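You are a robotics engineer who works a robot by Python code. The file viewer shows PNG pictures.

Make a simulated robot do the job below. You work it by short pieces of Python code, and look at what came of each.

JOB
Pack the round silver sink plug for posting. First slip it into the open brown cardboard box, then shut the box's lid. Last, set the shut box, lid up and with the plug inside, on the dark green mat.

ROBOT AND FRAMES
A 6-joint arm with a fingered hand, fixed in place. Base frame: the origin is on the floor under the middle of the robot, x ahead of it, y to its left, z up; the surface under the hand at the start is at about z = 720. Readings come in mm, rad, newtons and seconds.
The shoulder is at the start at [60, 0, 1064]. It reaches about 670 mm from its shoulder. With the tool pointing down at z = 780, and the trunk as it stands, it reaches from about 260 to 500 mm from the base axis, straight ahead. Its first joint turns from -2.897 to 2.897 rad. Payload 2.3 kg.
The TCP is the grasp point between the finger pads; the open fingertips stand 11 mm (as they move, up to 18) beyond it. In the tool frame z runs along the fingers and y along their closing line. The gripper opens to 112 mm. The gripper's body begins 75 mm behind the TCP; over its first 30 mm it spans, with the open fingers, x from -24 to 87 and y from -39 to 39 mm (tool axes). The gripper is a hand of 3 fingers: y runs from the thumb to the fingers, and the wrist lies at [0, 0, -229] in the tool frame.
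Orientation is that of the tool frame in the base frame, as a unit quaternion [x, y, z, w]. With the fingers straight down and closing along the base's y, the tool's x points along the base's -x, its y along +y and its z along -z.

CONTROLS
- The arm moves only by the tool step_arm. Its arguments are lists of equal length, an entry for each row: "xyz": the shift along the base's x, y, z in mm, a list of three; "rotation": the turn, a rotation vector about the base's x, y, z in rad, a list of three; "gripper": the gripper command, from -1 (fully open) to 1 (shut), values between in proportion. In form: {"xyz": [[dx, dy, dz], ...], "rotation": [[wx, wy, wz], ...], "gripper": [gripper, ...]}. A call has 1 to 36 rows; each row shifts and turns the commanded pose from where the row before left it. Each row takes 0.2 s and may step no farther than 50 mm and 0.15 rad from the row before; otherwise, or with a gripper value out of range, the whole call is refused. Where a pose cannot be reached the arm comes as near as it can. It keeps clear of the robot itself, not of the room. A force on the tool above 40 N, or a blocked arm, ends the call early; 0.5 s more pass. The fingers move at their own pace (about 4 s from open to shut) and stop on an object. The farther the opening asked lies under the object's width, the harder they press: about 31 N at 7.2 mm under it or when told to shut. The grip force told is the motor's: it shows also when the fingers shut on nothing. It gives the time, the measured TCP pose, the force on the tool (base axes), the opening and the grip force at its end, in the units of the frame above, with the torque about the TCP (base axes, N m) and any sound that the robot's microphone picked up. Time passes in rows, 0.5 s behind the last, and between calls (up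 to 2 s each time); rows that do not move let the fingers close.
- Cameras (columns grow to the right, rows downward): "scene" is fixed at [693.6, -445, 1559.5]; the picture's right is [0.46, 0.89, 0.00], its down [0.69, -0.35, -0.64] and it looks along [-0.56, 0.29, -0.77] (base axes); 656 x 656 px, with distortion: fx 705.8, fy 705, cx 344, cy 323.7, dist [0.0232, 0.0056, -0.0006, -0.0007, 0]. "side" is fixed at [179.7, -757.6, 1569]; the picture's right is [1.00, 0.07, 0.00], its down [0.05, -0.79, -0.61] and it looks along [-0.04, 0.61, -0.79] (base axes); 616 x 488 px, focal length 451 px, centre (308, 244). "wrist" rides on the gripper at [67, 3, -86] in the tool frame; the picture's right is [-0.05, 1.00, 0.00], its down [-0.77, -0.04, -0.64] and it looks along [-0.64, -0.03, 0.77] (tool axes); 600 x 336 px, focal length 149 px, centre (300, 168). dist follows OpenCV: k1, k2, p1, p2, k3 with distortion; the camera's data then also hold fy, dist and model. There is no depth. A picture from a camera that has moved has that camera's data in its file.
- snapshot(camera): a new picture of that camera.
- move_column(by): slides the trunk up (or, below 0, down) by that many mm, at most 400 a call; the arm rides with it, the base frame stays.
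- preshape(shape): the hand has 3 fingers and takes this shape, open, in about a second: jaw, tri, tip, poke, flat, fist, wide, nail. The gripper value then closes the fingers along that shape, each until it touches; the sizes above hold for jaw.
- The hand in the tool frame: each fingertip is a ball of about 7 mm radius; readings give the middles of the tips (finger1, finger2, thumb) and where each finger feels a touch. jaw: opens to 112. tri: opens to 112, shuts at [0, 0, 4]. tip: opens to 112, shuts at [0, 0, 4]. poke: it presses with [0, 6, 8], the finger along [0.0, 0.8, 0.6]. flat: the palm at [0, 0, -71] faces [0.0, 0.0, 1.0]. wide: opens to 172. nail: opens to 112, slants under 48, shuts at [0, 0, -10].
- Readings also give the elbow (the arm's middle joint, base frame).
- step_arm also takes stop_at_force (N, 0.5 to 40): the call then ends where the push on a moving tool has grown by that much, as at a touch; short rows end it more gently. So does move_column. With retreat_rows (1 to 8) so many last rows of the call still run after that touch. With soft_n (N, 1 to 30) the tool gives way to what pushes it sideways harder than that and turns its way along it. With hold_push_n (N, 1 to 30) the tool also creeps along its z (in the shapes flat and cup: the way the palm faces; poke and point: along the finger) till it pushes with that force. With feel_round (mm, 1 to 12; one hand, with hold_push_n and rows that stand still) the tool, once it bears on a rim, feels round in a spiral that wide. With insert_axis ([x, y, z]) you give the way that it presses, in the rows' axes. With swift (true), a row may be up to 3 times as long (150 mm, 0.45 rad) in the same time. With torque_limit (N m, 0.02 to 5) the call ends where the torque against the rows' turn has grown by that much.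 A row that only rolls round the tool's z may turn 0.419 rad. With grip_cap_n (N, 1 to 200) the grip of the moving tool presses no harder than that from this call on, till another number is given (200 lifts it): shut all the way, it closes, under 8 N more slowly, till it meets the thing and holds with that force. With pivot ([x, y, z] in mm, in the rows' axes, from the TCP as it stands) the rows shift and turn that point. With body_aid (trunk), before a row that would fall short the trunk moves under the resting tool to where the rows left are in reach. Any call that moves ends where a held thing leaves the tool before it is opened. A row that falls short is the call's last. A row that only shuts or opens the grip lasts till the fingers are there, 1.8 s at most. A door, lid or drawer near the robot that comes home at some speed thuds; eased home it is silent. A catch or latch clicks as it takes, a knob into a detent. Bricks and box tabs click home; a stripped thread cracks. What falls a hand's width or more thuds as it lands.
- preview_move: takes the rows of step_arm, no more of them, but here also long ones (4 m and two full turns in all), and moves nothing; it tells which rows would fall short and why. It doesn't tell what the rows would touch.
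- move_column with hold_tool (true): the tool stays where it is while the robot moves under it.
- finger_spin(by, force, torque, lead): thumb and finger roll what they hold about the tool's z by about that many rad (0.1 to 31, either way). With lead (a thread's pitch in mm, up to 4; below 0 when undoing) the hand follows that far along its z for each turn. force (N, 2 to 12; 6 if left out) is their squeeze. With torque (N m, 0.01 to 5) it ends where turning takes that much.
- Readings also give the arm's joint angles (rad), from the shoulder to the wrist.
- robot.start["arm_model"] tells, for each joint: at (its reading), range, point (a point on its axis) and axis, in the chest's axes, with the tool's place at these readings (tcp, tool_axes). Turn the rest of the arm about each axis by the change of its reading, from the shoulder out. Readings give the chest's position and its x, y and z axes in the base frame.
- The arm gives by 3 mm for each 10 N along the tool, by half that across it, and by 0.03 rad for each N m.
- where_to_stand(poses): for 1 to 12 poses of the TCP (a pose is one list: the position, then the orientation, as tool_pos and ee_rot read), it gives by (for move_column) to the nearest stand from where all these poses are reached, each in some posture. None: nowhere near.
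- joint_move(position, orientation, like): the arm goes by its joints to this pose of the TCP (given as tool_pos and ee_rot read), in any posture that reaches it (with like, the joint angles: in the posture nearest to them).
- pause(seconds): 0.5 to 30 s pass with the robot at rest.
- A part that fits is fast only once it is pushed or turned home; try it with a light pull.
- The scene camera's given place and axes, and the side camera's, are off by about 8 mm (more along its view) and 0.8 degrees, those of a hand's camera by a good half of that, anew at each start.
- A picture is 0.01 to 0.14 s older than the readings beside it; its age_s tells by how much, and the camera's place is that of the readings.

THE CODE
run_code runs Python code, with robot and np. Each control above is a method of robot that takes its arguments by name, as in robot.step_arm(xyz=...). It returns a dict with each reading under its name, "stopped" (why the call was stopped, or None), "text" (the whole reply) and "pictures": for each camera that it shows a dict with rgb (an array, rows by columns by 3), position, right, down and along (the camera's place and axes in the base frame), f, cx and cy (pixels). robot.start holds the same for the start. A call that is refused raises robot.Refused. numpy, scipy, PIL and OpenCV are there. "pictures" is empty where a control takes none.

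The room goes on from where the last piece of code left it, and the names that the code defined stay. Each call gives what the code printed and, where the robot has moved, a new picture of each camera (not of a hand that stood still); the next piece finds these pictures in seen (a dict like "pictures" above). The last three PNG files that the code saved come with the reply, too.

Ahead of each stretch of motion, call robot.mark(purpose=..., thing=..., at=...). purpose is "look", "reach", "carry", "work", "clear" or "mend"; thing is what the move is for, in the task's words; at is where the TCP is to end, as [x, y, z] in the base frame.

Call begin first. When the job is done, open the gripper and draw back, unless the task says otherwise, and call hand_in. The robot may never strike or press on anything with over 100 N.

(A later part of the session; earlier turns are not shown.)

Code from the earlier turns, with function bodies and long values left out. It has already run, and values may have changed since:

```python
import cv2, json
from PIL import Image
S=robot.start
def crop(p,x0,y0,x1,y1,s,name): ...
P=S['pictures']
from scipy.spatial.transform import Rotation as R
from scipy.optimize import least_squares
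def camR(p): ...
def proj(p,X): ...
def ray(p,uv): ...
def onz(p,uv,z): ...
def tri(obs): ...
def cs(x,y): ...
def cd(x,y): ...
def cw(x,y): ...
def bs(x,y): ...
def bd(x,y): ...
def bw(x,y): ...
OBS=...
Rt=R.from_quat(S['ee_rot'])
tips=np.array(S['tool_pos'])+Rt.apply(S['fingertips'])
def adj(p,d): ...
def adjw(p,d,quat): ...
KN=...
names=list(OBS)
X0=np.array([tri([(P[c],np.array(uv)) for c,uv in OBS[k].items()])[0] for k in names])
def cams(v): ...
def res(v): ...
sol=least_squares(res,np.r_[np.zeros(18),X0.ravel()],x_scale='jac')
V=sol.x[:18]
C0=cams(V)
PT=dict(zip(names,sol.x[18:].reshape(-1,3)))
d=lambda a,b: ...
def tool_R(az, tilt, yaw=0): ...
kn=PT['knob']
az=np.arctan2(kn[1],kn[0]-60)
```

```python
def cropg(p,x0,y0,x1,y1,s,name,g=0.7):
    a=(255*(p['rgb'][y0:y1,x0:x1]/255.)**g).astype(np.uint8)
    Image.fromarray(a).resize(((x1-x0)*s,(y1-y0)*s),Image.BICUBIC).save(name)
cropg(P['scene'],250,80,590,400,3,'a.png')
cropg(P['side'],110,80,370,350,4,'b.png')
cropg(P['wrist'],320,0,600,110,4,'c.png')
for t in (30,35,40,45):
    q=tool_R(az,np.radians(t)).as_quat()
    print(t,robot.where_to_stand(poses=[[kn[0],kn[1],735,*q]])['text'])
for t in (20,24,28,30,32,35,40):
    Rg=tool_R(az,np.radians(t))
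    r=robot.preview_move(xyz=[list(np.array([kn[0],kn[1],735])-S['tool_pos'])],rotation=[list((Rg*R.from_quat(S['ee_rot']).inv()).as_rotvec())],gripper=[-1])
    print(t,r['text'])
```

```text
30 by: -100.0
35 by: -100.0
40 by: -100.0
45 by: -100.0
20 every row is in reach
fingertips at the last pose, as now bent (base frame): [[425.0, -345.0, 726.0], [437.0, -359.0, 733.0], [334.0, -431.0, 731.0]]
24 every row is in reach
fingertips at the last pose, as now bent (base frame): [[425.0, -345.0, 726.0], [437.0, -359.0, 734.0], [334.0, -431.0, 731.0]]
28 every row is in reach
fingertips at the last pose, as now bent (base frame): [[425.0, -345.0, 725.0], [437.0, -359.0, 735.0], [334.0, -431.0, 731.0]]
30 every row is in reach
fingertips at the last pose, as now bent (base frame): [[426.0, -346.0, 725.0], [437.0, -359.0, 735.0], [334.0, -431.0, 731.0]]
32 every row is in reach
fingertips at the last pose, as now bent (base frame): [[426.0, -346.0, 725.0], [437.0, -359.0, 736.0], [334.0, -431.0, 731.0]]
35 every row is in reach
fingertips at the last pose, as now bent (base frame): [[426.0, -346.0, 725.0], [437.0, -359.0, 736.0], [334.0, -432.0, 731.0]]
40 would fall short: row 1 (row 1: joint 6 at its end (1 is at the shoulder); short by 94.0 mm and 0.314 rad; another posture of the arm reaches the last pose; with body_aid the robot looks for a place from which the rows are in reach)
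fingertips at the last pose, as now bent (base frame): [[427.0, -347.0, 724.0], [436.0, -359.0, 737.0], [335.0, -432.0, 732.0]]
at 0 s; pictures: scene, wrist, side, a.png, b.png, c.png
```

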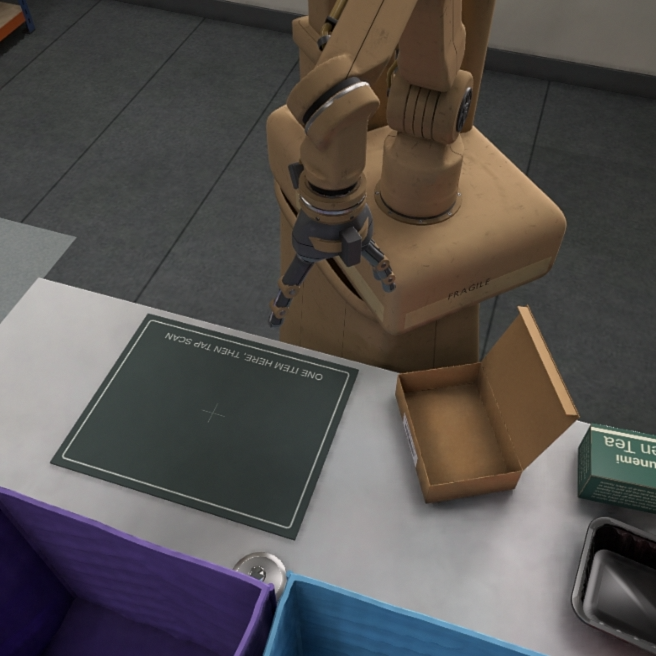

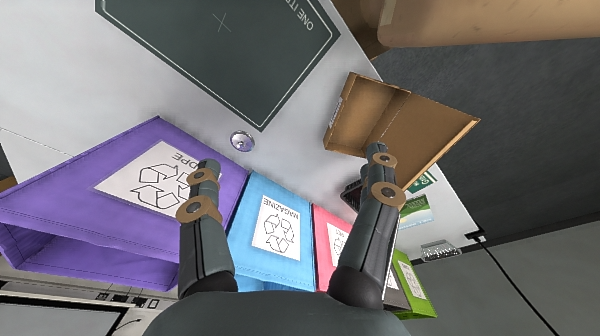

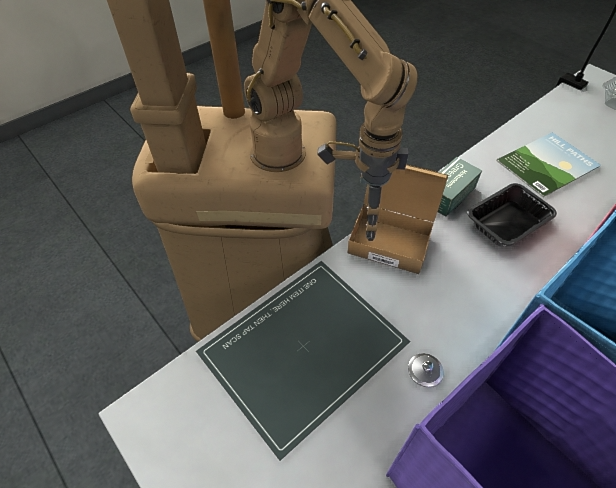

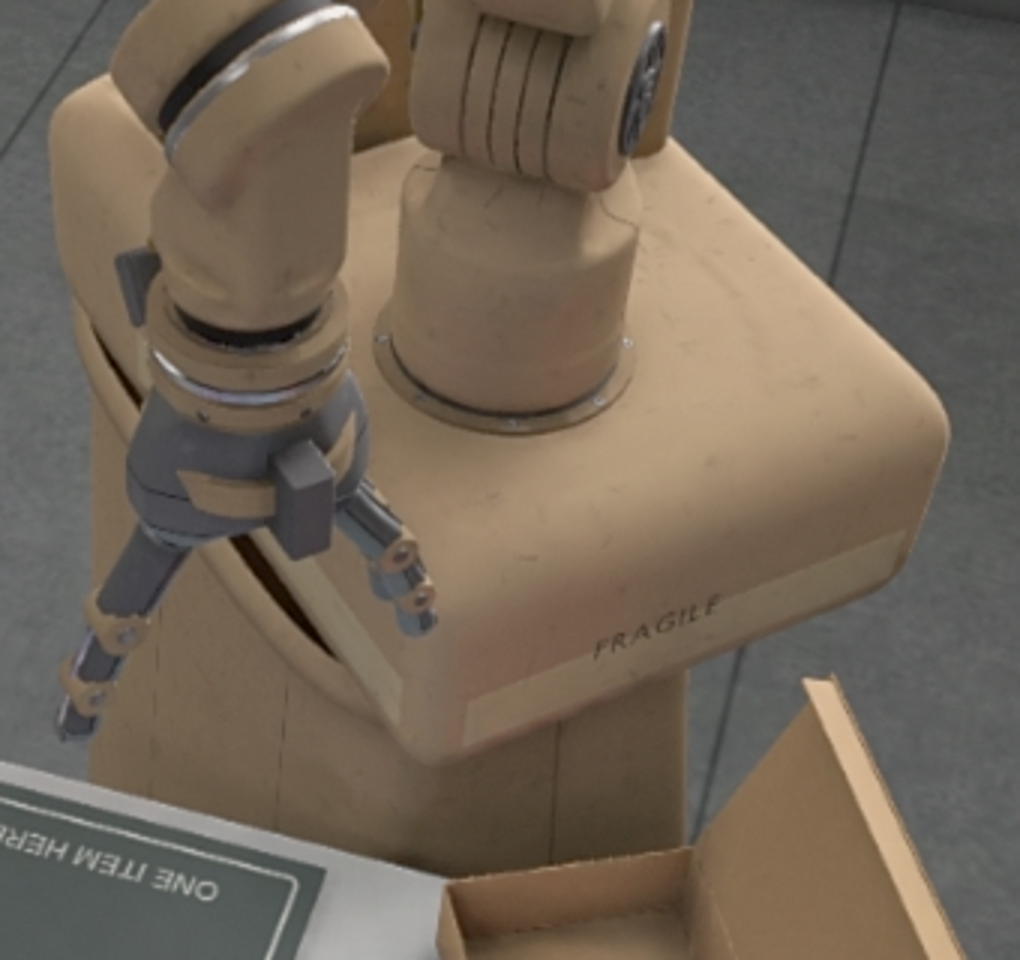

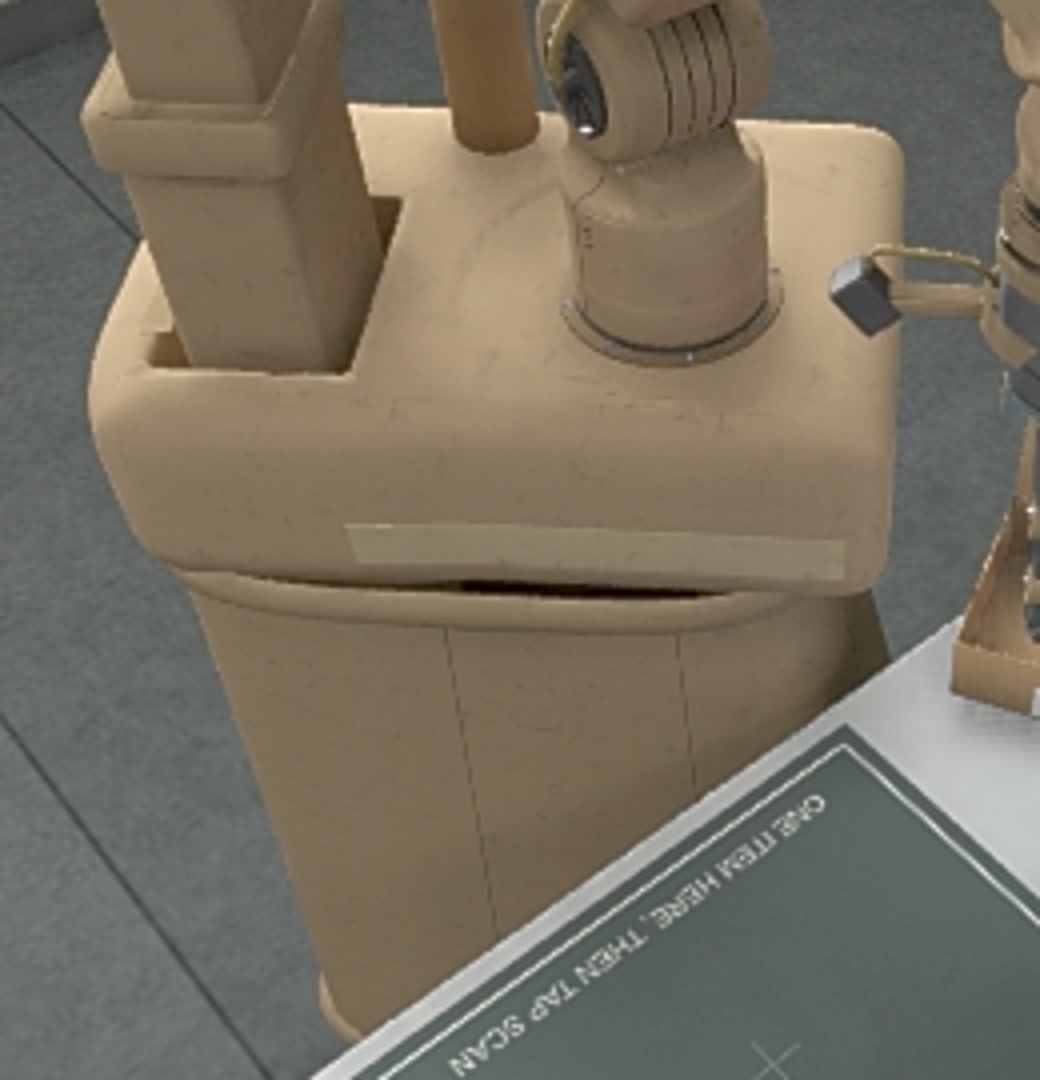

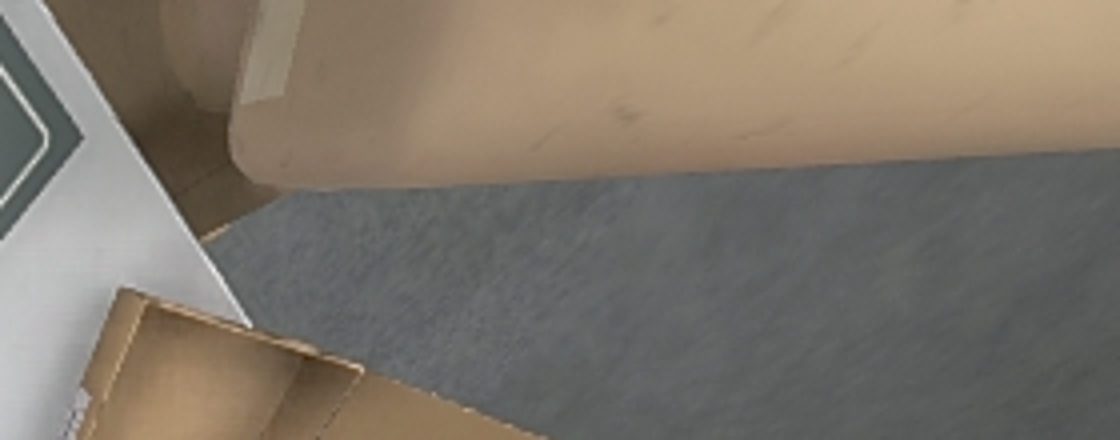

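```python
print('tape',tri([(C0['scene'],np.array((250+400/3,80+725/3))),(C0['side'],np.array((110+843/4,80+580/4))),(C0['wrist'],np.array((320+242/4,105/4)))]))
AM=S['arm_model']; CH=np.array(S['chest position']); CA=np.array(S['chest axes'])
def fk(q,ch=None):
    ch=CH if ch is None else ch
    p=np.array(AM['tcp']); Rm=np.array(AM['tool_axes']).T
    for i in range(6,-1,-1):
        a=np.array(AM['axis'][i])
        if not a.any(): continue
        Q=R.from_rotvec(a/np.linalg.norm(a)*(q[i]-AM['at'][i])).as_matrix(); c=np.array(AM['point'][i])
        p=c+Q@(p-c); Rm=Q@Rm
    return ch+CA.T@p, R.from_matrix(CA.T@Rm)
IDX=[0,1,3,4,5,6]; RNG=np.array(AM['range'])
def ik(p,Rg,q0):
    q0=np.array(q0,float)
    def f(v):
        q=q0.copy(); q[IDX]=v; a,b=fk(q); return np.r_[a-p,200*(b*Rg.inv()).as_rotvec()]
    s=least_squares(f,np.clip(q0[IDX],RNG[IDX,0]+1e-3,RNG[IDX,1]-1e-3),bounds=(RNG[IDX,0],RNG[IDX,1]))
    q=q0.copy(); q[IDX]=s.x; return q,np.linalg.norm(s.fun)
q0=np.array(S['joint angles'])
for t in (20,22,24,26,28):
    print(t,*ik([kn[0],kn[1],735],tool_R(az,np.radians(t)),q0))
# plug outline
E={'side':[(395+x/14,340+y/14) for x,y in [(180,400),(200,290),(280,212),(400,185),(520,215),(620,310),(682,450),(660,570),(590,635),(480,660),(370,635),(260,570),(200,490)]],
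   'scene':[(220+x/11,535+y/11) for x,y in [(140,375),(220,275),(330,205),(450,187),(570,210),(670,285),(725,400),(730,520),(640,705)]],
   'wrist':[(215+x/14,115+y/14) for x,y in [(208,340),(235,255),(330,210),(430,228),(520,305),(560,410),(520,490),(420,520),(320,495),(240,425)]]}
def f(v):
    return np.array([np.linalg.norm(onz(C0[c],uv,v[2])[:2]-v[:2])-v[3] for c in E for uv in E[c]])
s=least_squares(f,[380,-390,725,33]); print(s.x,np.round(s.fun,1))
E2={'side':[(395+x/14,340+y/14) for x,y in [(235,390),(270,285),(400,222),(520,250),(622,360),(630,480),(570,570),(470,600),(360,585),(260,480)]],
   'scene':[(220+x/11,535+y/11) for x,y in [(185,395),(255,305),(350,250),(430,235),(540,255),(640,345),(690,470),(650,590)]],
   'wrist':[(215+x/14,115+y/14) for x,y in [(235,350),(280,275),(350,262),(440,288),(510,360),(530,430),(480,495),(400,505),(280,445)]]}
def f(v):
    return np.array([np.linalg.norm(onz(C0[c],uv,v[2])[:2]-v[:2])-v[3] for c in E2 for uv in E2[c]])
s=least_squares(f,[380,-390,725,33]); print(s.x,np.round(s.fun,1))
# averaged pictures
acc={c:np.mean([robot.snapshot(camera=c)['pictures'][c]['rgb'].astype(float) for i in range(6)],0) for c in('scene','side')}
for c,b,n in(('scene',(225,540,295,610),'a.png'),('side',(400,345,452,395),'b.png')):
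    Image.fromarray(acc[c][b[1]:b[3],b[0]:b[2]].astype(np.uint8)).resize(((b[2]-b[0])*14,(b[3]-b[1])*14),Image.LANCZOS).save(n)
```

```text
tape (array([ 157.53, -103.02,  802.85]), [array([-0.3,  0.6]), array([ 0.4, -0.3]), array([ 0.3, -1.2])])
20 [ 0.88  1.6   0.    0.49 -0.21  0.81 -1.78] 8.103928932283435e-14
22 [ 0.88  1.52  0.    0.68 -0.17  0.65 -1.74] 2.13252922377108e-13
24 [ 0.88  1.47  0.    0.8  -0.13  0.52 -1.7 ] 9.706957741792075e-14
26 [ 0.88  1.44  0.    0.89 -0.1   0.41 -1.67] 3.7538034372436135e-13
28 [ 0.88  1.42  0.    0.97 -0.08  0.3  -1.64] 2.881543223954941e-13
[ 379.28 -390.83  719.     34.63] [-0.3  0.4  0.4  0.6  0.9 -0.7  0.4  1.1  0.5 -0.6 -1.6 -0.6  0.  -0.8
 -1.  -0.6 -0.8 -0.3 -0.2 -0.7 -1.  -1.2  0.3  0.8  1.8  2.  -0.1  0.
  0.   0.1  0.8  0.5]
[ 379.98 -390.6   722.53   27.99] [-0.  -0.3 -0.2  0.2 -0.1 -1.  -0.9 -0.9  1.   0.1  0.  -0.2 -0.4 -0.4
 -0.4 -0.7  0.8 -0.6  0.9  0.8 -0.  -0.1 -0.2  1.3  1.   0.2  0.1]
at 0 s; pictures: a.png, b.png
```

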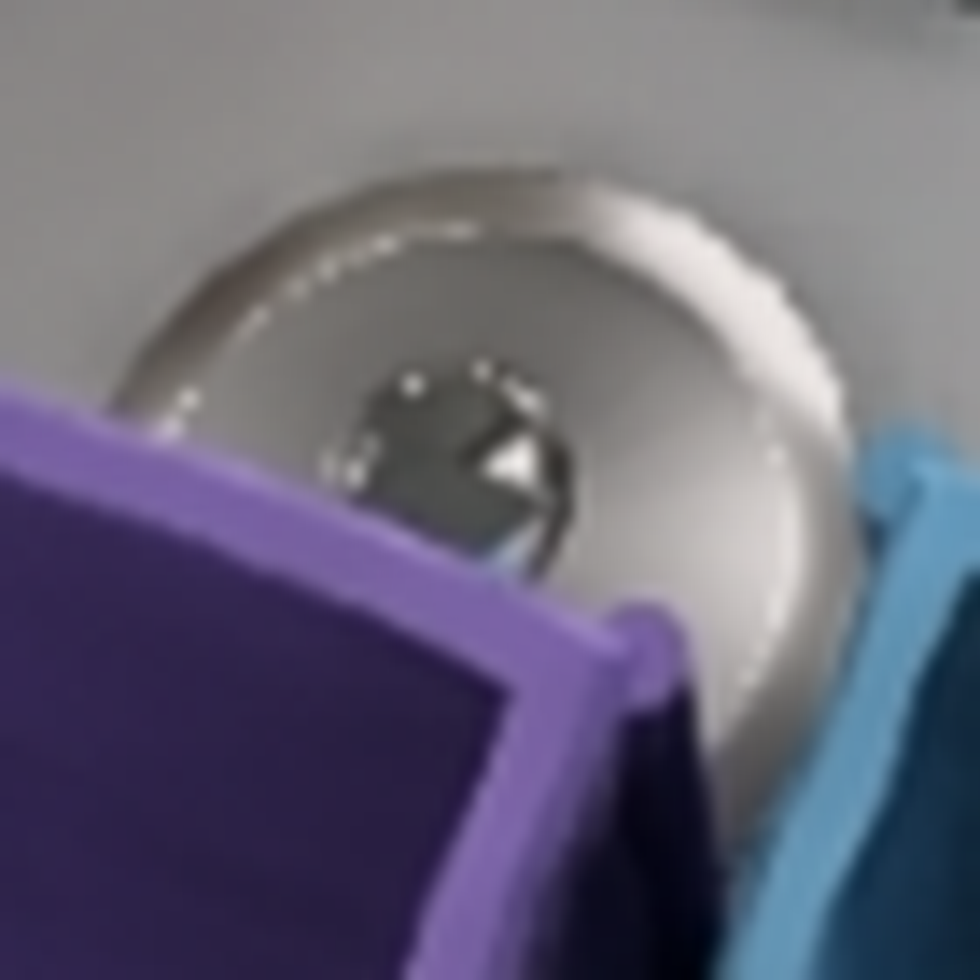

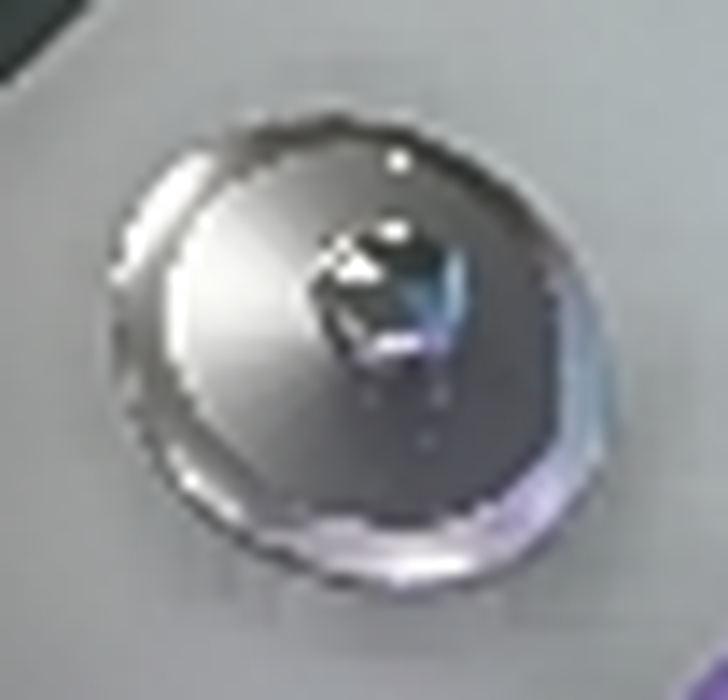

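```python
from scipy.spatial.transform import Slerp
from scipy.interpolate import PchipInterpolator, CubicSpline
last=S
def gcmd(mm,full=112.): return float(np.clip(1-2*mm/full,-1,1))
def rows_from(ps,Rs,p0=None,R0=None):
    p=np.array(last['tool_pos']) if p0 is None else p0; Rc=R.from_quat(last['ee_rot']) if R0 is None else R0
    xyz=[];rot=[]
    for a,b in zip(ps,Rs):
        xyz.append([float(v) for v in a-p]); rot.append([float(v) for v in (b*Rc.inv()).as_rotvec()]); p=a;Rc=b
    return xyz,rot
def path(wps,n,p0=None,R0=None,ease=0.6):
    p=np.array(last['tool_pos']) if p0 is None else p0; Rc=R.from_quat(last['ee_rot']) if R0 is None else R0
    pts=np.array([p]+[np.array(w[0],float) for w in wps]); Rs=R.concatenate([Rc]+[w[1] for w in wps])
    dl=np.maximum(np.linalg.norm(np.diff(pts,axis=0),axis=1),[200*(Rs[i+1]*Rs[i].inv()).magnitude() for i in range(len(wps))])
    s=np.r_[0,np.cumsum(dl)]; s/=s[-1]
    u=np.arange(1,n+1)/n; u=np.clip((1-ease)*u+ease*(3*u*u-2*u**3),0,1)
    return PchipInterpolator(s,pts)(u),list(Slerp(s,Rs)(u))
def prev(ps,Rs):
    x,r=rows_from(ps,Rs); return robot.preview_move(xyz=x,rotation=r,gripper=[0]*len(x))['text']
LOG=[]
def go(ps,Rs,g,**kw):
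    global last
    x,r=rows_from(ps,Rs); g=[g]*len(x) if np.isscalar(g) else list(g)
    last=robot.step_arm(xyz=x,rotation=r,gripper=g,**kw); print(last['text']); LOG.append(last); return last
PL=np.array([379.8,-390.5]); az=np.arctan2(PL[1],PL[0]-60)
BC=(PT['FLt']+PT['FRt']+PT['BRt']+PT['BLt'])/4
eL=PT['FRt']-PT['FLt']+PT['BRt']-PT['BLt']; eL[2]=0; eL/=np.linalg.norm(eL); eW=np.array([-eL[1],eL[0],0]); azB=np.arctan2(eL[1],eL[0]); print(BC,eL,np.degrees(azB))
for t in (14,16,17,18,19):
    Rg=tool_R(az,np.radians(t)); print(t,ik([*PL,737],Rg,q0),prev([np.array([*PL,737.])],[Rg]).split('\n')[0])
Rg=tool_R(az,np.radians(19.5)); G=np.array([*PL,738.]); pre=G-Rg.apply([0,0,45])
for off in (0,15,25):
    B=BC+off*eL; Rb=tool_R(azB,np.radians(19.5))
    print(off,prev([pre,G,G+[-10,10,70],np.array([B[0],B[1],815]),np.array([B[0],B[1],740])],[Rg,Rg,Rg,Rb,Rb]),ik([B[0],B[1],740],Rb,q0))
ps,Rs=path([(pre,Rg)],14); q=q0
for a,b in zip(ps,Rs): q,e=ik(a,b,q); print(a,q,round(e,2))
```

```text
[320.48 -79.72 764.65] [ 0.96 -0.29  0.  ] -16.714319565307612
14 (array([ 0.88,  1.68,  0.  ,  0.27, -0.28,  1.05, -1.85]), np.float64(12.59599732484371)) would fall short: row 1 (row 1: the arm is stretched; short by 27.0 mm and 0.07 rad; no clear posture reaches the last pose from here; it does with the tool turned by [-0.401, -0.332, 0.0] rad about the base axes; with body_aid the robot looks for a place from which the rows are in reach)
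16 (array([ 0.88,  1.69,  0.  ,  0.27, -0.27,  1.02, -1.84]), np.float64(7.7106905556009435)) would fall short: row 1 (row 1: the arm is stretched; short by 19.0 mm and 0.052 rad; the last pose is in reach with the trunk moved by -100.0 mm; with body_aid the robot looks for a place from which the rows are in reach)
17 (array([ 0.88,  1.69,  0.  ,  0.27, -0.27,  1.01, -1.84]), np.float64(5.28090120432802)) would fall short: row 1 (row 1: the arm is stretched; short by 13.0 mm and 0.035 rad; the last pose is in reach with the trunk moved by -50.0 mm; with body_aid the robot looks for a place from which the rows are in reach)
18 (array([ 0.88,  1.69,  0.  ,  0.27, -0.27,  1.  , -1.84]), np.float64(2.860191311013333)) would fall short: row 1 (row 1: the arm is stretched; short by 8.0 mm and 0.017 rad; the last pose is in reach with the trunk moved by -50.0 mm; with body_aid the robot looks for a place from which the rows are in reach)
19 (array([ 0.88,  1.7 ,  0.  ,  0.27, -0.26,  0.98, -1.83]), np.float64(0.4489667949103346)) every row is in reach
0 would fall short: row 4, 5 (row 4: joint 6 at its end (1 is at the shoulder); short by 119.0 mm and 0.244 rad; another posture of the arm reaches the last pose; with body_aid the robot looks for a place from which the rows are in reach)
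fingertips at the last pose, as now bent (base frame): [[333.0, -18.0, 731.0], [351.0, -24.0, 738.0], [305.0, -141.0, 736.0]] (array([ 0.3 ,  0.97,  0.  ,  2.35,  0.15, -0.61, -1.42]), np.float64(2.792357334619163e-13))
15 would fall short: row 4, 5 (row 4: joint 6 at its end (1 is at the shoulder); short by 98.0 mm and 0.209 rad; another posture of the arm reaches the last pose; with body_aid the robot looks for a place from which the rows are in reach)
fingertips at the last pose, as now bent (base frame): [[347.0, -23.0, 731.0], [365.0, -28.0, 738.0], [320.0, -145.0, 736.0]] (array([ 0.3 ,  0.97,  0.  ,  2.28,  0.13, -0.53, -1.44]), np.float64(2.653408355201264e-13))
25 would fall short: row 4, 5 (row 4: joint 6 at its end (1 is at the shoulder); short by 85.0 mm and 0.175 rad; another posture of the arm reaches the last pose; with body_aid the robot looks for a place from which the rows are in reach)
fingertips at the last pose, as now bent (base frame): [[356.0, -26.0, 731.0], [375.0, -31.0, 738.0], [329.0, -148.0, 736.0]] (array([ 0.3 ,  0.98,  0.  ,  2.24,  0.12, -0.48, -1.45]), np.float64(2.42357010999826e-13))
[ 249.77 -232.57  999.12] [ 0.89  0.27  0.    1.67 -0.39  1.4  -2.83] 0.0
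[ 256.41 -240.64  987.07] [ 0.89  0.31  0.    1.67 -0.36  1.33 -2.76] 0.0
[ 264.7  -250.69  972.03] [ 0.9   0.37  0.    1.67 -0.32  1.24 -2.69] 0.0
[ 274.3  -262.35  954.61] [ 0.9   0.43  0.    1.65 -0.28  1.15 -2.6 ] 0.0
[ 284.88 -275.2   935.41] [ 0.91  0.51  0.    1.63 -0.24  1.05 -2.51] 0.0
[ 296.12 -288.84  915.01] [ 0.91  0.59  0.    1.6  -0.2   0.96 -2.41] 0.0
[ 307.69 -302.89  894.01] [ 0.91  0.68  0.    1.55 -0.17  0.87 -2.31] 0.0
[ 319.26 -316.94  873.01] [ 0.91  0.77  0.    1.48 -0.14  0.79 -2.21] 0.0
[ 330.5  -330.58  852.61] [ 0.9   0.87  0.    1.41 -0.13  0.73 -2.11] 0.0
[ 341.09 -343.43  833.41] [ 0.9   0.97  0.    1.32 -0.12  0.69 -2.01] 0.0
[ 350.68 -355.08  815.99] [ 0.9   1.06  0.    1.22 -0.13  0.66 -1.92] 0.0
[ 358.97 -365.14  800.95] [ 0.89  1.15  0.    1.12 -0.14  0.65 -1.85] 0.0
[ 365.61 -373.21  788.9 ] [ 0.89  1.22  0.    1.02 -0.16  0.65 -1.78] 0.0
[ 370.28 -378.88  780.42] [ 0.88  1.28  0.    0.94 -0.17  0.67 -1.74] 0.0
at 0 s; pictures: scene, wrist, side
```

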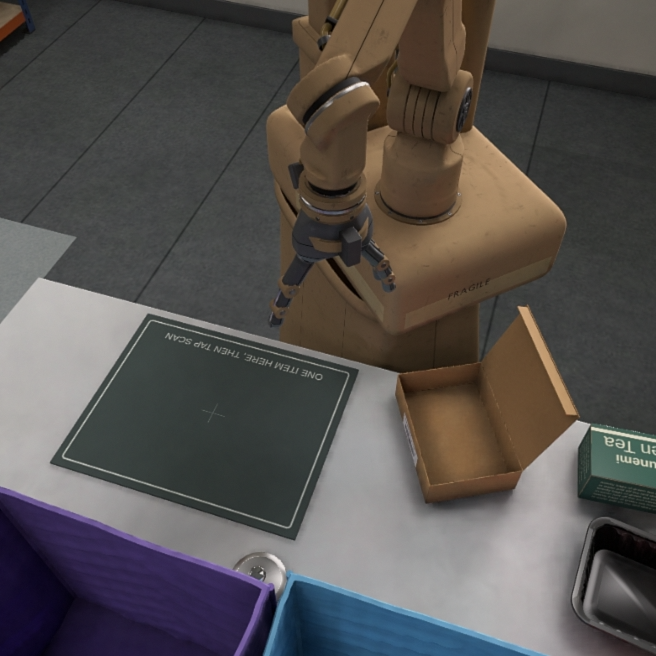

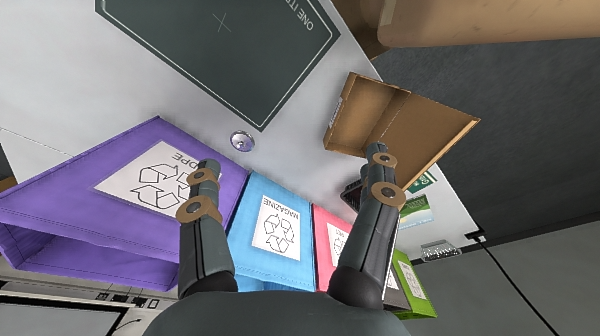

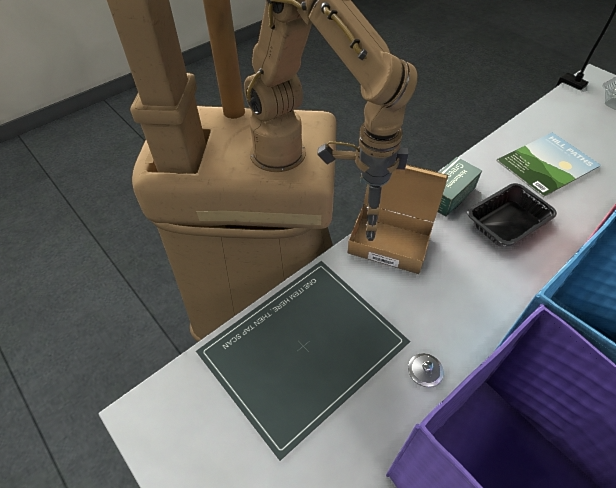

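```python
T=np.radians(20)
Rg=tool_R(az,T); G=np.array([*PL,738.]); pre=G-Rg.apply([0,0,45])
qg,_=ik(G,Rg,q)
for aB in (20,40,55,73.3):
    B=BC+10*eL; Rb=tool_R(np.radians(aB),T)
    ps,Rs=path([(G+[-6,8,45],tool_R(az+0.1,T)),(np.array([352,-240,825]),tool_R((az+np.radians(aB))/2+0.1,T)),(np.array([B[0],B[1],815]),Rb),(np.array([B[0],B[1],740]),Rb)],24,G,Rg)
    qq=qg;Q=[]
    for a,b in zip(ps,Rs): qq,e=ik(a,b,qq); Q.append(qq)
    Q=np.array(Q); print(aB,Q[-1],'min q5',Q[:,5].min(),'max step',np.abs(np.diff(Q,axis=0)).max(0))
    print(prev([pre,G]+list(ps),[Rg,Rg]+Rs))
for z in (725,740,780,900): print(z,ik([BC[0],BC[1],z],tool_R(azB,0),q0))
```

```text
20 [ 0.36  0.94  0.    1.99  0.67  0.17 -3.  ] min q5 0.1656425292973744 max step [0.08 0.09 0.   0.15 0.14 0.06 0.19]
would fall short: row 15, 16, 17, 18, 19, 20, 21, 22, 23, 24, 25, 26 (row 15: joint 6 at its end (1 is at the shoulder); short by 31.0 mm and 0.087 rad; another posture of the arm reaches the last pose; with body_aid the robot looks for a place from which the rows are in reach)
fingertips at the last pose, as now bent (base frame): [[303.0, -27.0, 732.0], [321.0, -21.0, 739.0], [355.0, -141.0, 736.0]]
40 [ 0.33  0.96  0.    1.96  0.34  0.22 -3.  ] min q5 0.21771687144798088 max step [0.08 0.08 0.   0.14 0.11 0.04 0.18]
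would fall short: row 14, 15, 16, 17, 18, 19, 20, 21, 22, 23, 24, 25, 26 (row 14: joint 6 at its end (1 is at the shoulder); short by 26.0 mm and 0.122 rad; another posture of the arm reaches the last pose; with body_aid the robot looks for a place from which the rows are in reach)
fingertips at the last pose, as now bent (base frame): [[286.0, -40.0, 731.0], [300.0, -28.0, 738.0], [373.0, -130.0, 736.0]]
55 [ 0.29  0.96  0.    1.97  0.14  0.19 -3.  ] min q5 0.1881001905272578 max step [0.09 0.09 0.   0.12 0.09 0.05 0.18]
would fall short: row 13, 14, 15, 16, 17, 18, 19, 20, 21, 22, 23, 24, 25, 26 (row 13: joint 6 at its end (1 is at the shoulder); short by 13.0 mm and 0.07 rad; another posture of the arm reaches the last pose; with body_aid the robot looks for a place from which the rows are in reach)
fingertips at the last pose, as now bent (base frame): [[276.0, -54.0, 731.0], [287.0, -38.0, 738.0], [384.0, -118.0, 736.0]]
73.3 [ 0.28  0.96  0.    2.07 -0.11  0.02 -3.  ] min q5 0.024493448007913348 max step [0.09 0.09 0.   0.12 0.08 0.06 0.19]
would fall short: row 12, 13, 14, 15, 16, 17, 18, 19, 20, 21, 22, 23, 24, 25, 26 (row 12: joint 6 at its end (1 is at the shoulder); short by 9.0 mm and 0.052 rad; another posture of the arm reaches the last pose; with body_aid the robot looks for a place from which the rows are in reach)
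fingertips at the last pose, as now bent (base frame): [[270.0, -72.0, 731.0], [276.0, -54.0, 738.0], [393.0, -100.0, 736.0]]
725 (array([ 0.3 ,  1.03,  0.  ,  1.96, -0.04,  0.17, -1.62]), np.float64(1.3491912030297298e-13))
740 (array([ 0.3 ,  0.96,  0.  ,  2.  , -0.05,  0.21, -1.63]), np.float64(9.026690757654559e-12))
780 (array([ 0.3 ,  0.8 ,  0.  ,  2.06, -0.08,  0.33, -1.66]), np.float64(3.190403794069936e-13))
900 (array([ 0.3 ,  0.37,  0.  ,  2.05, -0.22,  0.84, -1.79]), np.float64(1.8328630032390114e-13))
at 0 s; pictures: scene, wrist, side
```

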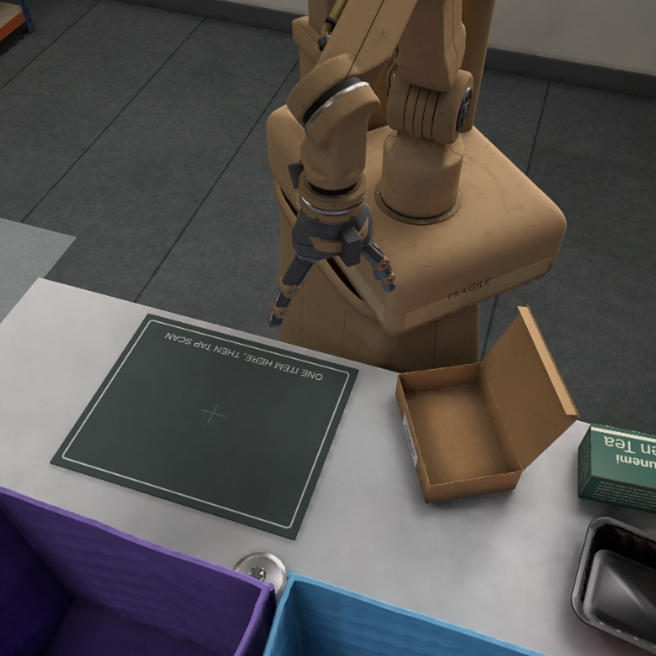

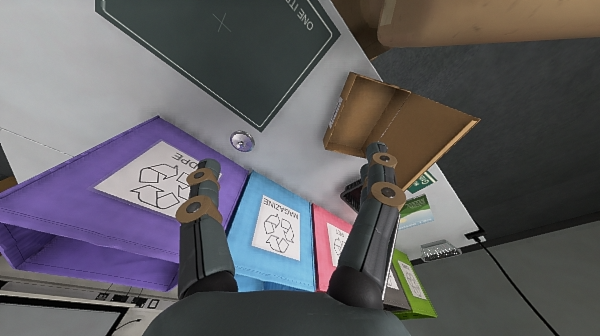

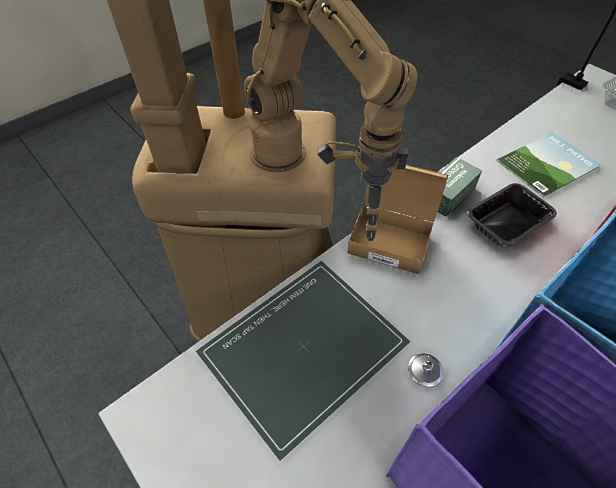

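```python
def azp(p): return np.arctan2(p[1]+0.1,p[0]-59.5)
B=BC+25*eL
for Tb in (20,14,8):
    ps,_=path([(G+[-6,8,45],Rg),(np.array([362,-240,815]),Rg),(np.array([B[0],B[1],810]),Rg),(np.array([B[0],B[1],740]),Rg)],24,G,Rg)
    Rs=[tool_R(azp(p),np.radians(20+(Tb-20)*min(1,i/18))) for i,p in enumerate(ps)]
    print(Tb,prev([pre,G]+list(ps),[Rg,Rg]+Rs),ik(ps[-1],Rs[-1],qg))
robot.mark(purpose='reach',thing='round silver sink plug',at=[float(v) for v in G])
pre=G-Rg.apply([0,0,42])
ps,Rs=path([(pre,Rg)],14)
go(ps,Rs,gcmd(48));
```

```text
20 every row is in reach
fingertips at the last pose, as now bent (base frame): [[357.0, -26.0, 731.0], [375.0, -31.0, 738.0], [329.0, -148.0, 736.0]] (array([ 0.3 ,  0.98,  0.  ,  2.24,  0.13, -0.5 , -1.44]), np.float64(2.836444958327074e-13))
14 every row is in reach
fingertips at the last pose, as now bent (base frame): [[356.0, -26.0, 732.0], [374.0, -31.0, 737.0], [329.0, -148.0, 736.0]] (array([ 0.3 ,  0.96,  0.  ,  2.15,  0.06, -0.24, -1.51]), np.float64(3.077069717043884e-13))
8 every row is in reach
fingertips at the last pose, as now bent (base frame): [[355.0, -25.0, 733.0], [374.0, -31.0, 736.0], [328.0, -148.0, 736.0]] (array([ 0.3 ,  0.96,  0.  ,  2.03, -0.01,  0.01, -1.56]), np.float64(7.35393669519423e-13))
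time: 3.3
tool_pos: [371.6, -381.2, 777.2]
ee_rot: [0.421, 0.89, -0.074, 0.16]
contact_force: [-0.6, -0.6, -0.6]
moment: [0.01, 0.0, 0.0]
finger_gap: 47.8
grip_force: 0.1
shape: jaw
fingertips: [[10.2, 30.7, 3.8], [-10.0, 30.9, 3.6], [0.7, -32.9, 4.3]]
joint angles: [0.883, 1.29, 0.0, 0.946, -0.164, 0.641, -1.733]
elbow: [204.4, -175.3, 1096.4]
joints allow a turn about the tool's z of: [4.712, -1.222]
trunk travel left (down, up): [-419.0, 171.0]
chest position: [-0.9, -0.2, 1065.0]
chest axes: [[1.0, 0.0, 0.0005], [0.0, 1.0, 0.0], [-0.0005, 0.0, 1.0]]
at 3 s; pictures: scene, wrist, side
```

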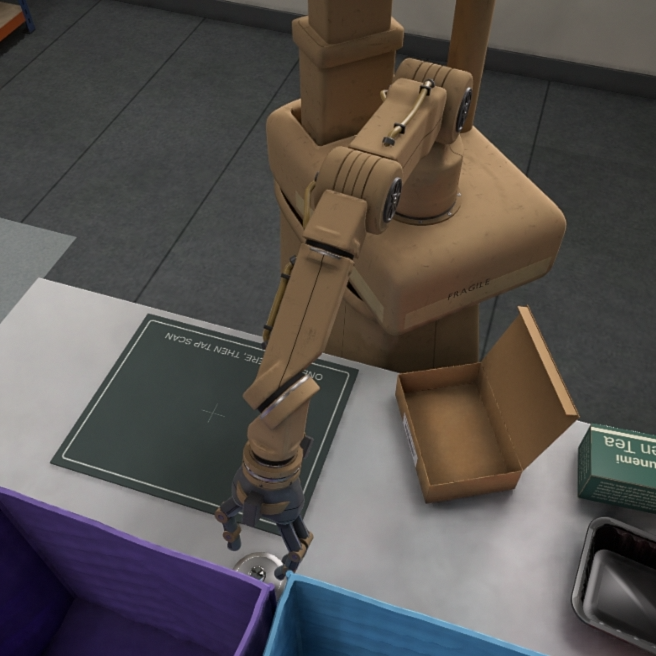

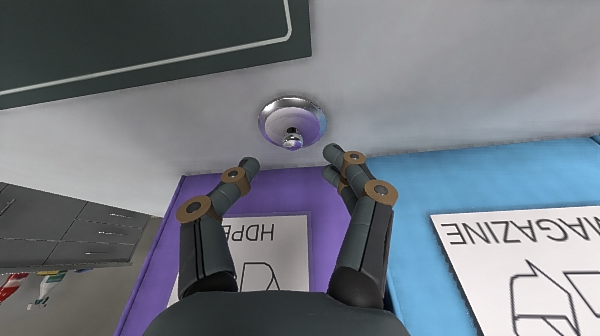

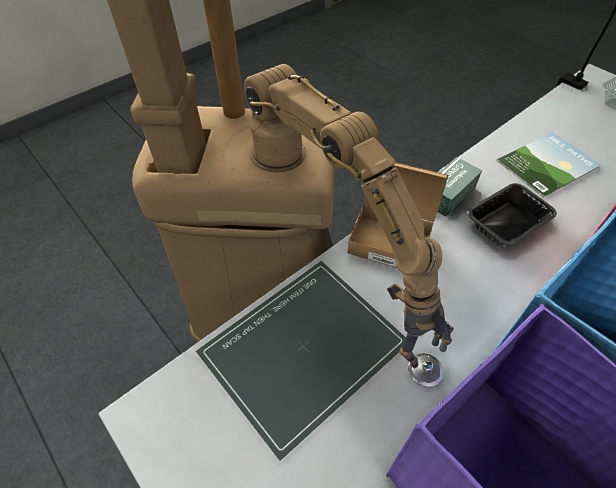

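```python
P1=dict(seen); L1=last
crop(P1['wrist'],230,85,360,195,8,'a.png')
crop(P1['scene'],205,510,320,600,8,'b.png')
crop(P1['side'],390,320,465,395,12,'c.png')
def CC(pics,rd): return {'scene':adj(pics['scene'],V[0:6]),'side':adj(pics['side'],V[6:12]),'wrist':adjw(pics['wrist'],V[12:18],rd['ee_rot'])}
def tipsof(rd): return np.array(rd['tool_pos'])+R.from_quat(rd['ee_rot']).apply(rd['fingertips'])
C1=CC(P1,L1)
for c,o,s in(('wrist',(230,85),8),('scene',(205,510),8),('side',(390,320),12)):
    print(c,'tips',(proj(C1[c],tipsof(L1))-o)*s,'plug',(proj(C1[c],[[*PL,719],[*PL,738]])-o)*s)
print(proj(C1['wrist'],PT['M2']))
```

```text
wrist tips [[823.66 548.31]
 [807.64 715.7 ]
 [159.16 650.93]] plug [[511.88 326.66]
 [511.   440.8 ]]
scene tips [[657.49 384.71]
 [595.35 488.31]
 [229.73 259.65]] plug [[428.22 561.72]
 [417.77 515.05]]
side tips [[539.71 265.69]
 [637.03 335.27]
 [290.03 522.97]] plug [[429.64 598.68]
 [453.39 552.08]]
[[312.71  53.71]]
at 3 s; pictures: a.png, b.png, c.png
```

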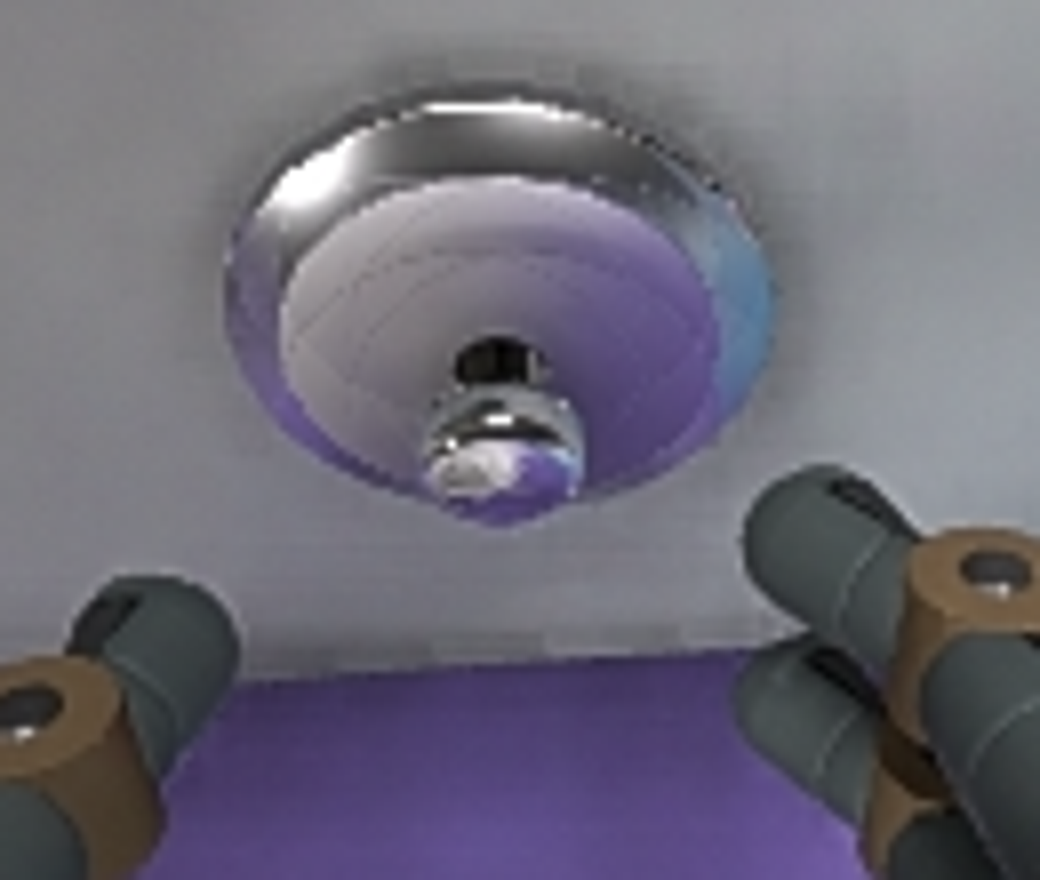

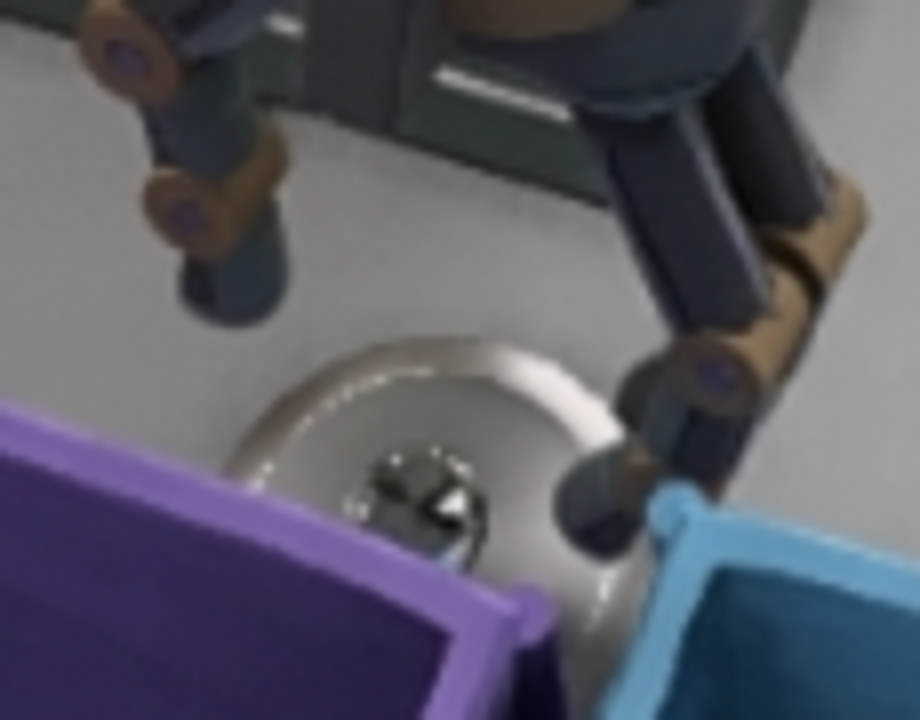

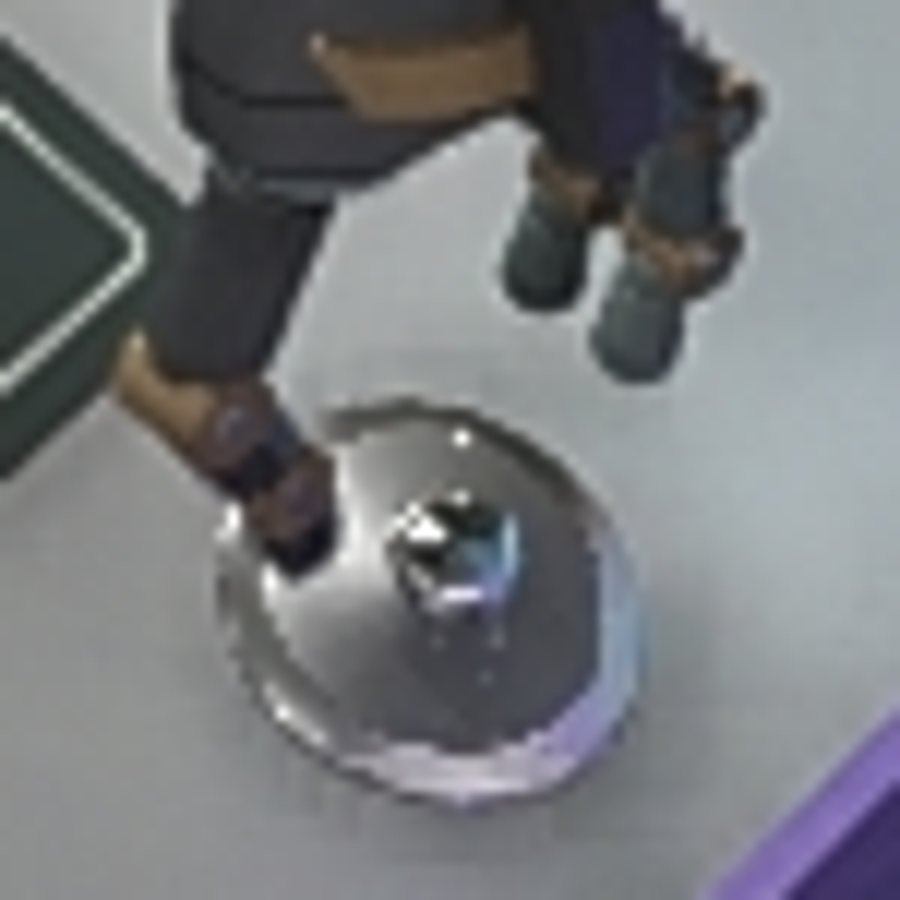

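```python
w1=lambda x,y:(230+x/8,85+y/8); s1=lambda x,y:(205+x/8,510+y/8); d1=lambda x,y:(390+x/12,320+y/12)
t1=tipsof(L1)
VIEWS=[(P,S),(P1,L1)]
OB=[(0,c,k,uv) for k in names for c,uv in OBS[k].items() if k!='knob']
OB+=[(1,'wrist','knob',w1(503,453)),(1,'scene','knob',s1(422,515)),(1,'side','knob',d1(453,552)),(1,'wrist','M2',(311.3,55.5))]
KN2=[(0,)+k for k in KN]+[(1,'wrist',t1[0],w1(820,545)),(1,'wrist',t1[1],w1(803,710)),(1,'wrist',t1[2],w1(158,652)),(1,'scene',t1[2],s1(234,272)),(1,'scene',t1[1],s1(603,505)),(1,'scene',t1[0],s1(665,400)),(1,'side',t1[0],d1(543,270)),(1,'side',t1[1],d1(636,342)),(1,'side',t1[2],d1(293,530))]
def camsv(v): return [{'scene':adj(p['scene'],v[0:6]),'side':adj(p['side'],v[6:12]),'wrist':adjw(p['wrist'],v[12:18],rd['ee_rot'])} for p,rd in VIEWS]
def res(v):
    C=camsv(v); X=v[18:].reshape(-1,3); r=[]
    for i,c,k,uv in OB: r+=list((proj(C[i][c],X[names.index(k)])[0]-uv)/0.5)
    for i,c,Xk,uv in KN2: r+=list((proj(C[i][c],Xk)[0]-uv)/(1.5 if i==0 else 0.7))
    for j,s in zip((0,6,12),(1,1,.55)):
        r+=list(v[j:j+3]/(6*s))+list(v[j+3:j+6]/(0.01*s))
    z=lambda k:X[names.index(k),2]
    r+=[(z(k)-z('MC'))/0.3 for k in('M1','M2','M3','M4')]+[(z('MC')-722)/4]
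    r+=[(z(k)-z('FLt'))/0.7 for k in('FRt','BRt','BLt')]+[(z('FLb')-z('FRb'))/0.5,(z('MC')-2-z('FLb'))/1.5]
    return np.array(r)
sol=least_squares(res,sol.x,x_scale='jac'); V=sol.x[:18]; print(sol.cost,np.round(V.reshape(3,6)*[1,1,1,57.3,57.3,57.3],2))
PT=dict(zip(names,sol.x[18:].reshape(-1,3)))
for k in names: print(k,PT[k])
C0,C1=camsv(V)
Ew=[w1(*a) for a in[(222,290),(250,205),(340,125),(500,88),(620,122),(720,188),(778,295),(745,400),(660,470),(330,470),(255,400)]]
Ew2=[w1(*a) for a in[(278,340),(305,255),(390,195),(500,176),(620,200),(690,255),(720,340),(690,430),(320,430)]]
for EE,EW in((E,Ew),(E2,Ew2)):
    f=lambda v:np.array([np.linalg.norm(onz(C0[c],uv,v[2])[:2]-v[:2])-v[3] for c in EE for uv in EE[c]]+[2*(np.linalg.norm(onz(C1['wrist'],uv,v[2])[:2]-v[:2])-v[3]) for uv in EW])
    s=least_squares(f,[380,-390,725,33]); print(s.x,np.std(s.fun))
kn=PT['knob']; print('ball r',10/148.6*((kn-C1['wrist']['position'])@C1['wrist']['along']))
for z in(722,724,726,728): print(z,np.linalg.norm(onz(C1['wrist'],w1(502,336),z)[:2]-kn[:2]))
```

```text
17.69523888790657 [[-9.76 -0.74 -1.43  0.62 -0.24  0.07]
 [-0.08  6.54 -1.33 -0.06  0.39  0.08]
 [ 4.65  6.6   1.22  0.28 -0.06  0.08]]
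M1 [ 162.47 -141.94  721.89]
M2 [ 352.97 -331.47  721.83]
M3 [ 112.57 -572.33  721.91]
M4 [ -77.97 -382.53  721.95]
MC [ 137.08 -357.08  721.91]
FLt [ 222.68 -113.12  766.91]
FLb [ 223.15 -114.75  720.52]
FRt [ 383.67 -162.51  766.84]
FRb [ 385.13 -163.46  720.64]
BRt [418.11 -48.86 767.07]
BLt [256.58  -0.56 766.87]
LL [269.24  40.72 880.48]
LR [429.9   -6.53 877.23]
knob [ 378.77 -390.24  740.69]
[ 378.25 -391.05  722.38   34.42] 0.8910229552309629
[ 378.83 -390.86  725.83   27.67] 0.6368633522406529
ball r 9.483544747231258
722 0.5139283023983006
724 2.318609943067263
726 4.263067635757783
728 6.217515830045901
at 3 s; pictures: none, as the robot has not moved
```

```python
kn=np.array([378.7,-390.4,740.7])
Rg=tool_R(azp(kn),np.radians(20)); G=kn-Rg.apply([0,0.5,2.0])
robot.mark(purpose='reach',thing='round silver sink plug',at=[float(v) for v in G])
ps,Rs=path([(G,Rg)],5)
go(ps,Rs,gcmd(36));
P2=dict(last['pictures']); print(P2.keys())
```

```text
time: 4.8
tool_pos: [377.0, -388.8, 743.1]
ee_rot: [0.421, 0.891, -0.075, 0.155]
contact_force: [-0.8, 0.3, 0.4]
moment: [-0.02, -0.02, -0.02]
finger_gap: 35.8
grip_force: 0.0
shape: jaw
fingertips: [[10.3, 23.7, 4.1], [-10.2, 24.1, 3.8], [-0.7, -26.4, 3.0]]
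joint angles: [0.885, 1.517, 0.0, 0.62, -0.201, 0.764, -1.768]
elbow: [207.6, -176.0, 1047.0]
joints allow a turn about the tool's z of: [4.712, -1.222]
trunk travel left (down, up): [-419.0, 171.0]
chest position: [-0.8, -0.2, 1065.0]
chest axes: [[1.0, 0.0, 0.0004], [0.0, 1.0, 0.0], [-0.0004, 0.0, 1.0]]
dict_keys([])
at 5 s; pictures: scene, wrist, side
```

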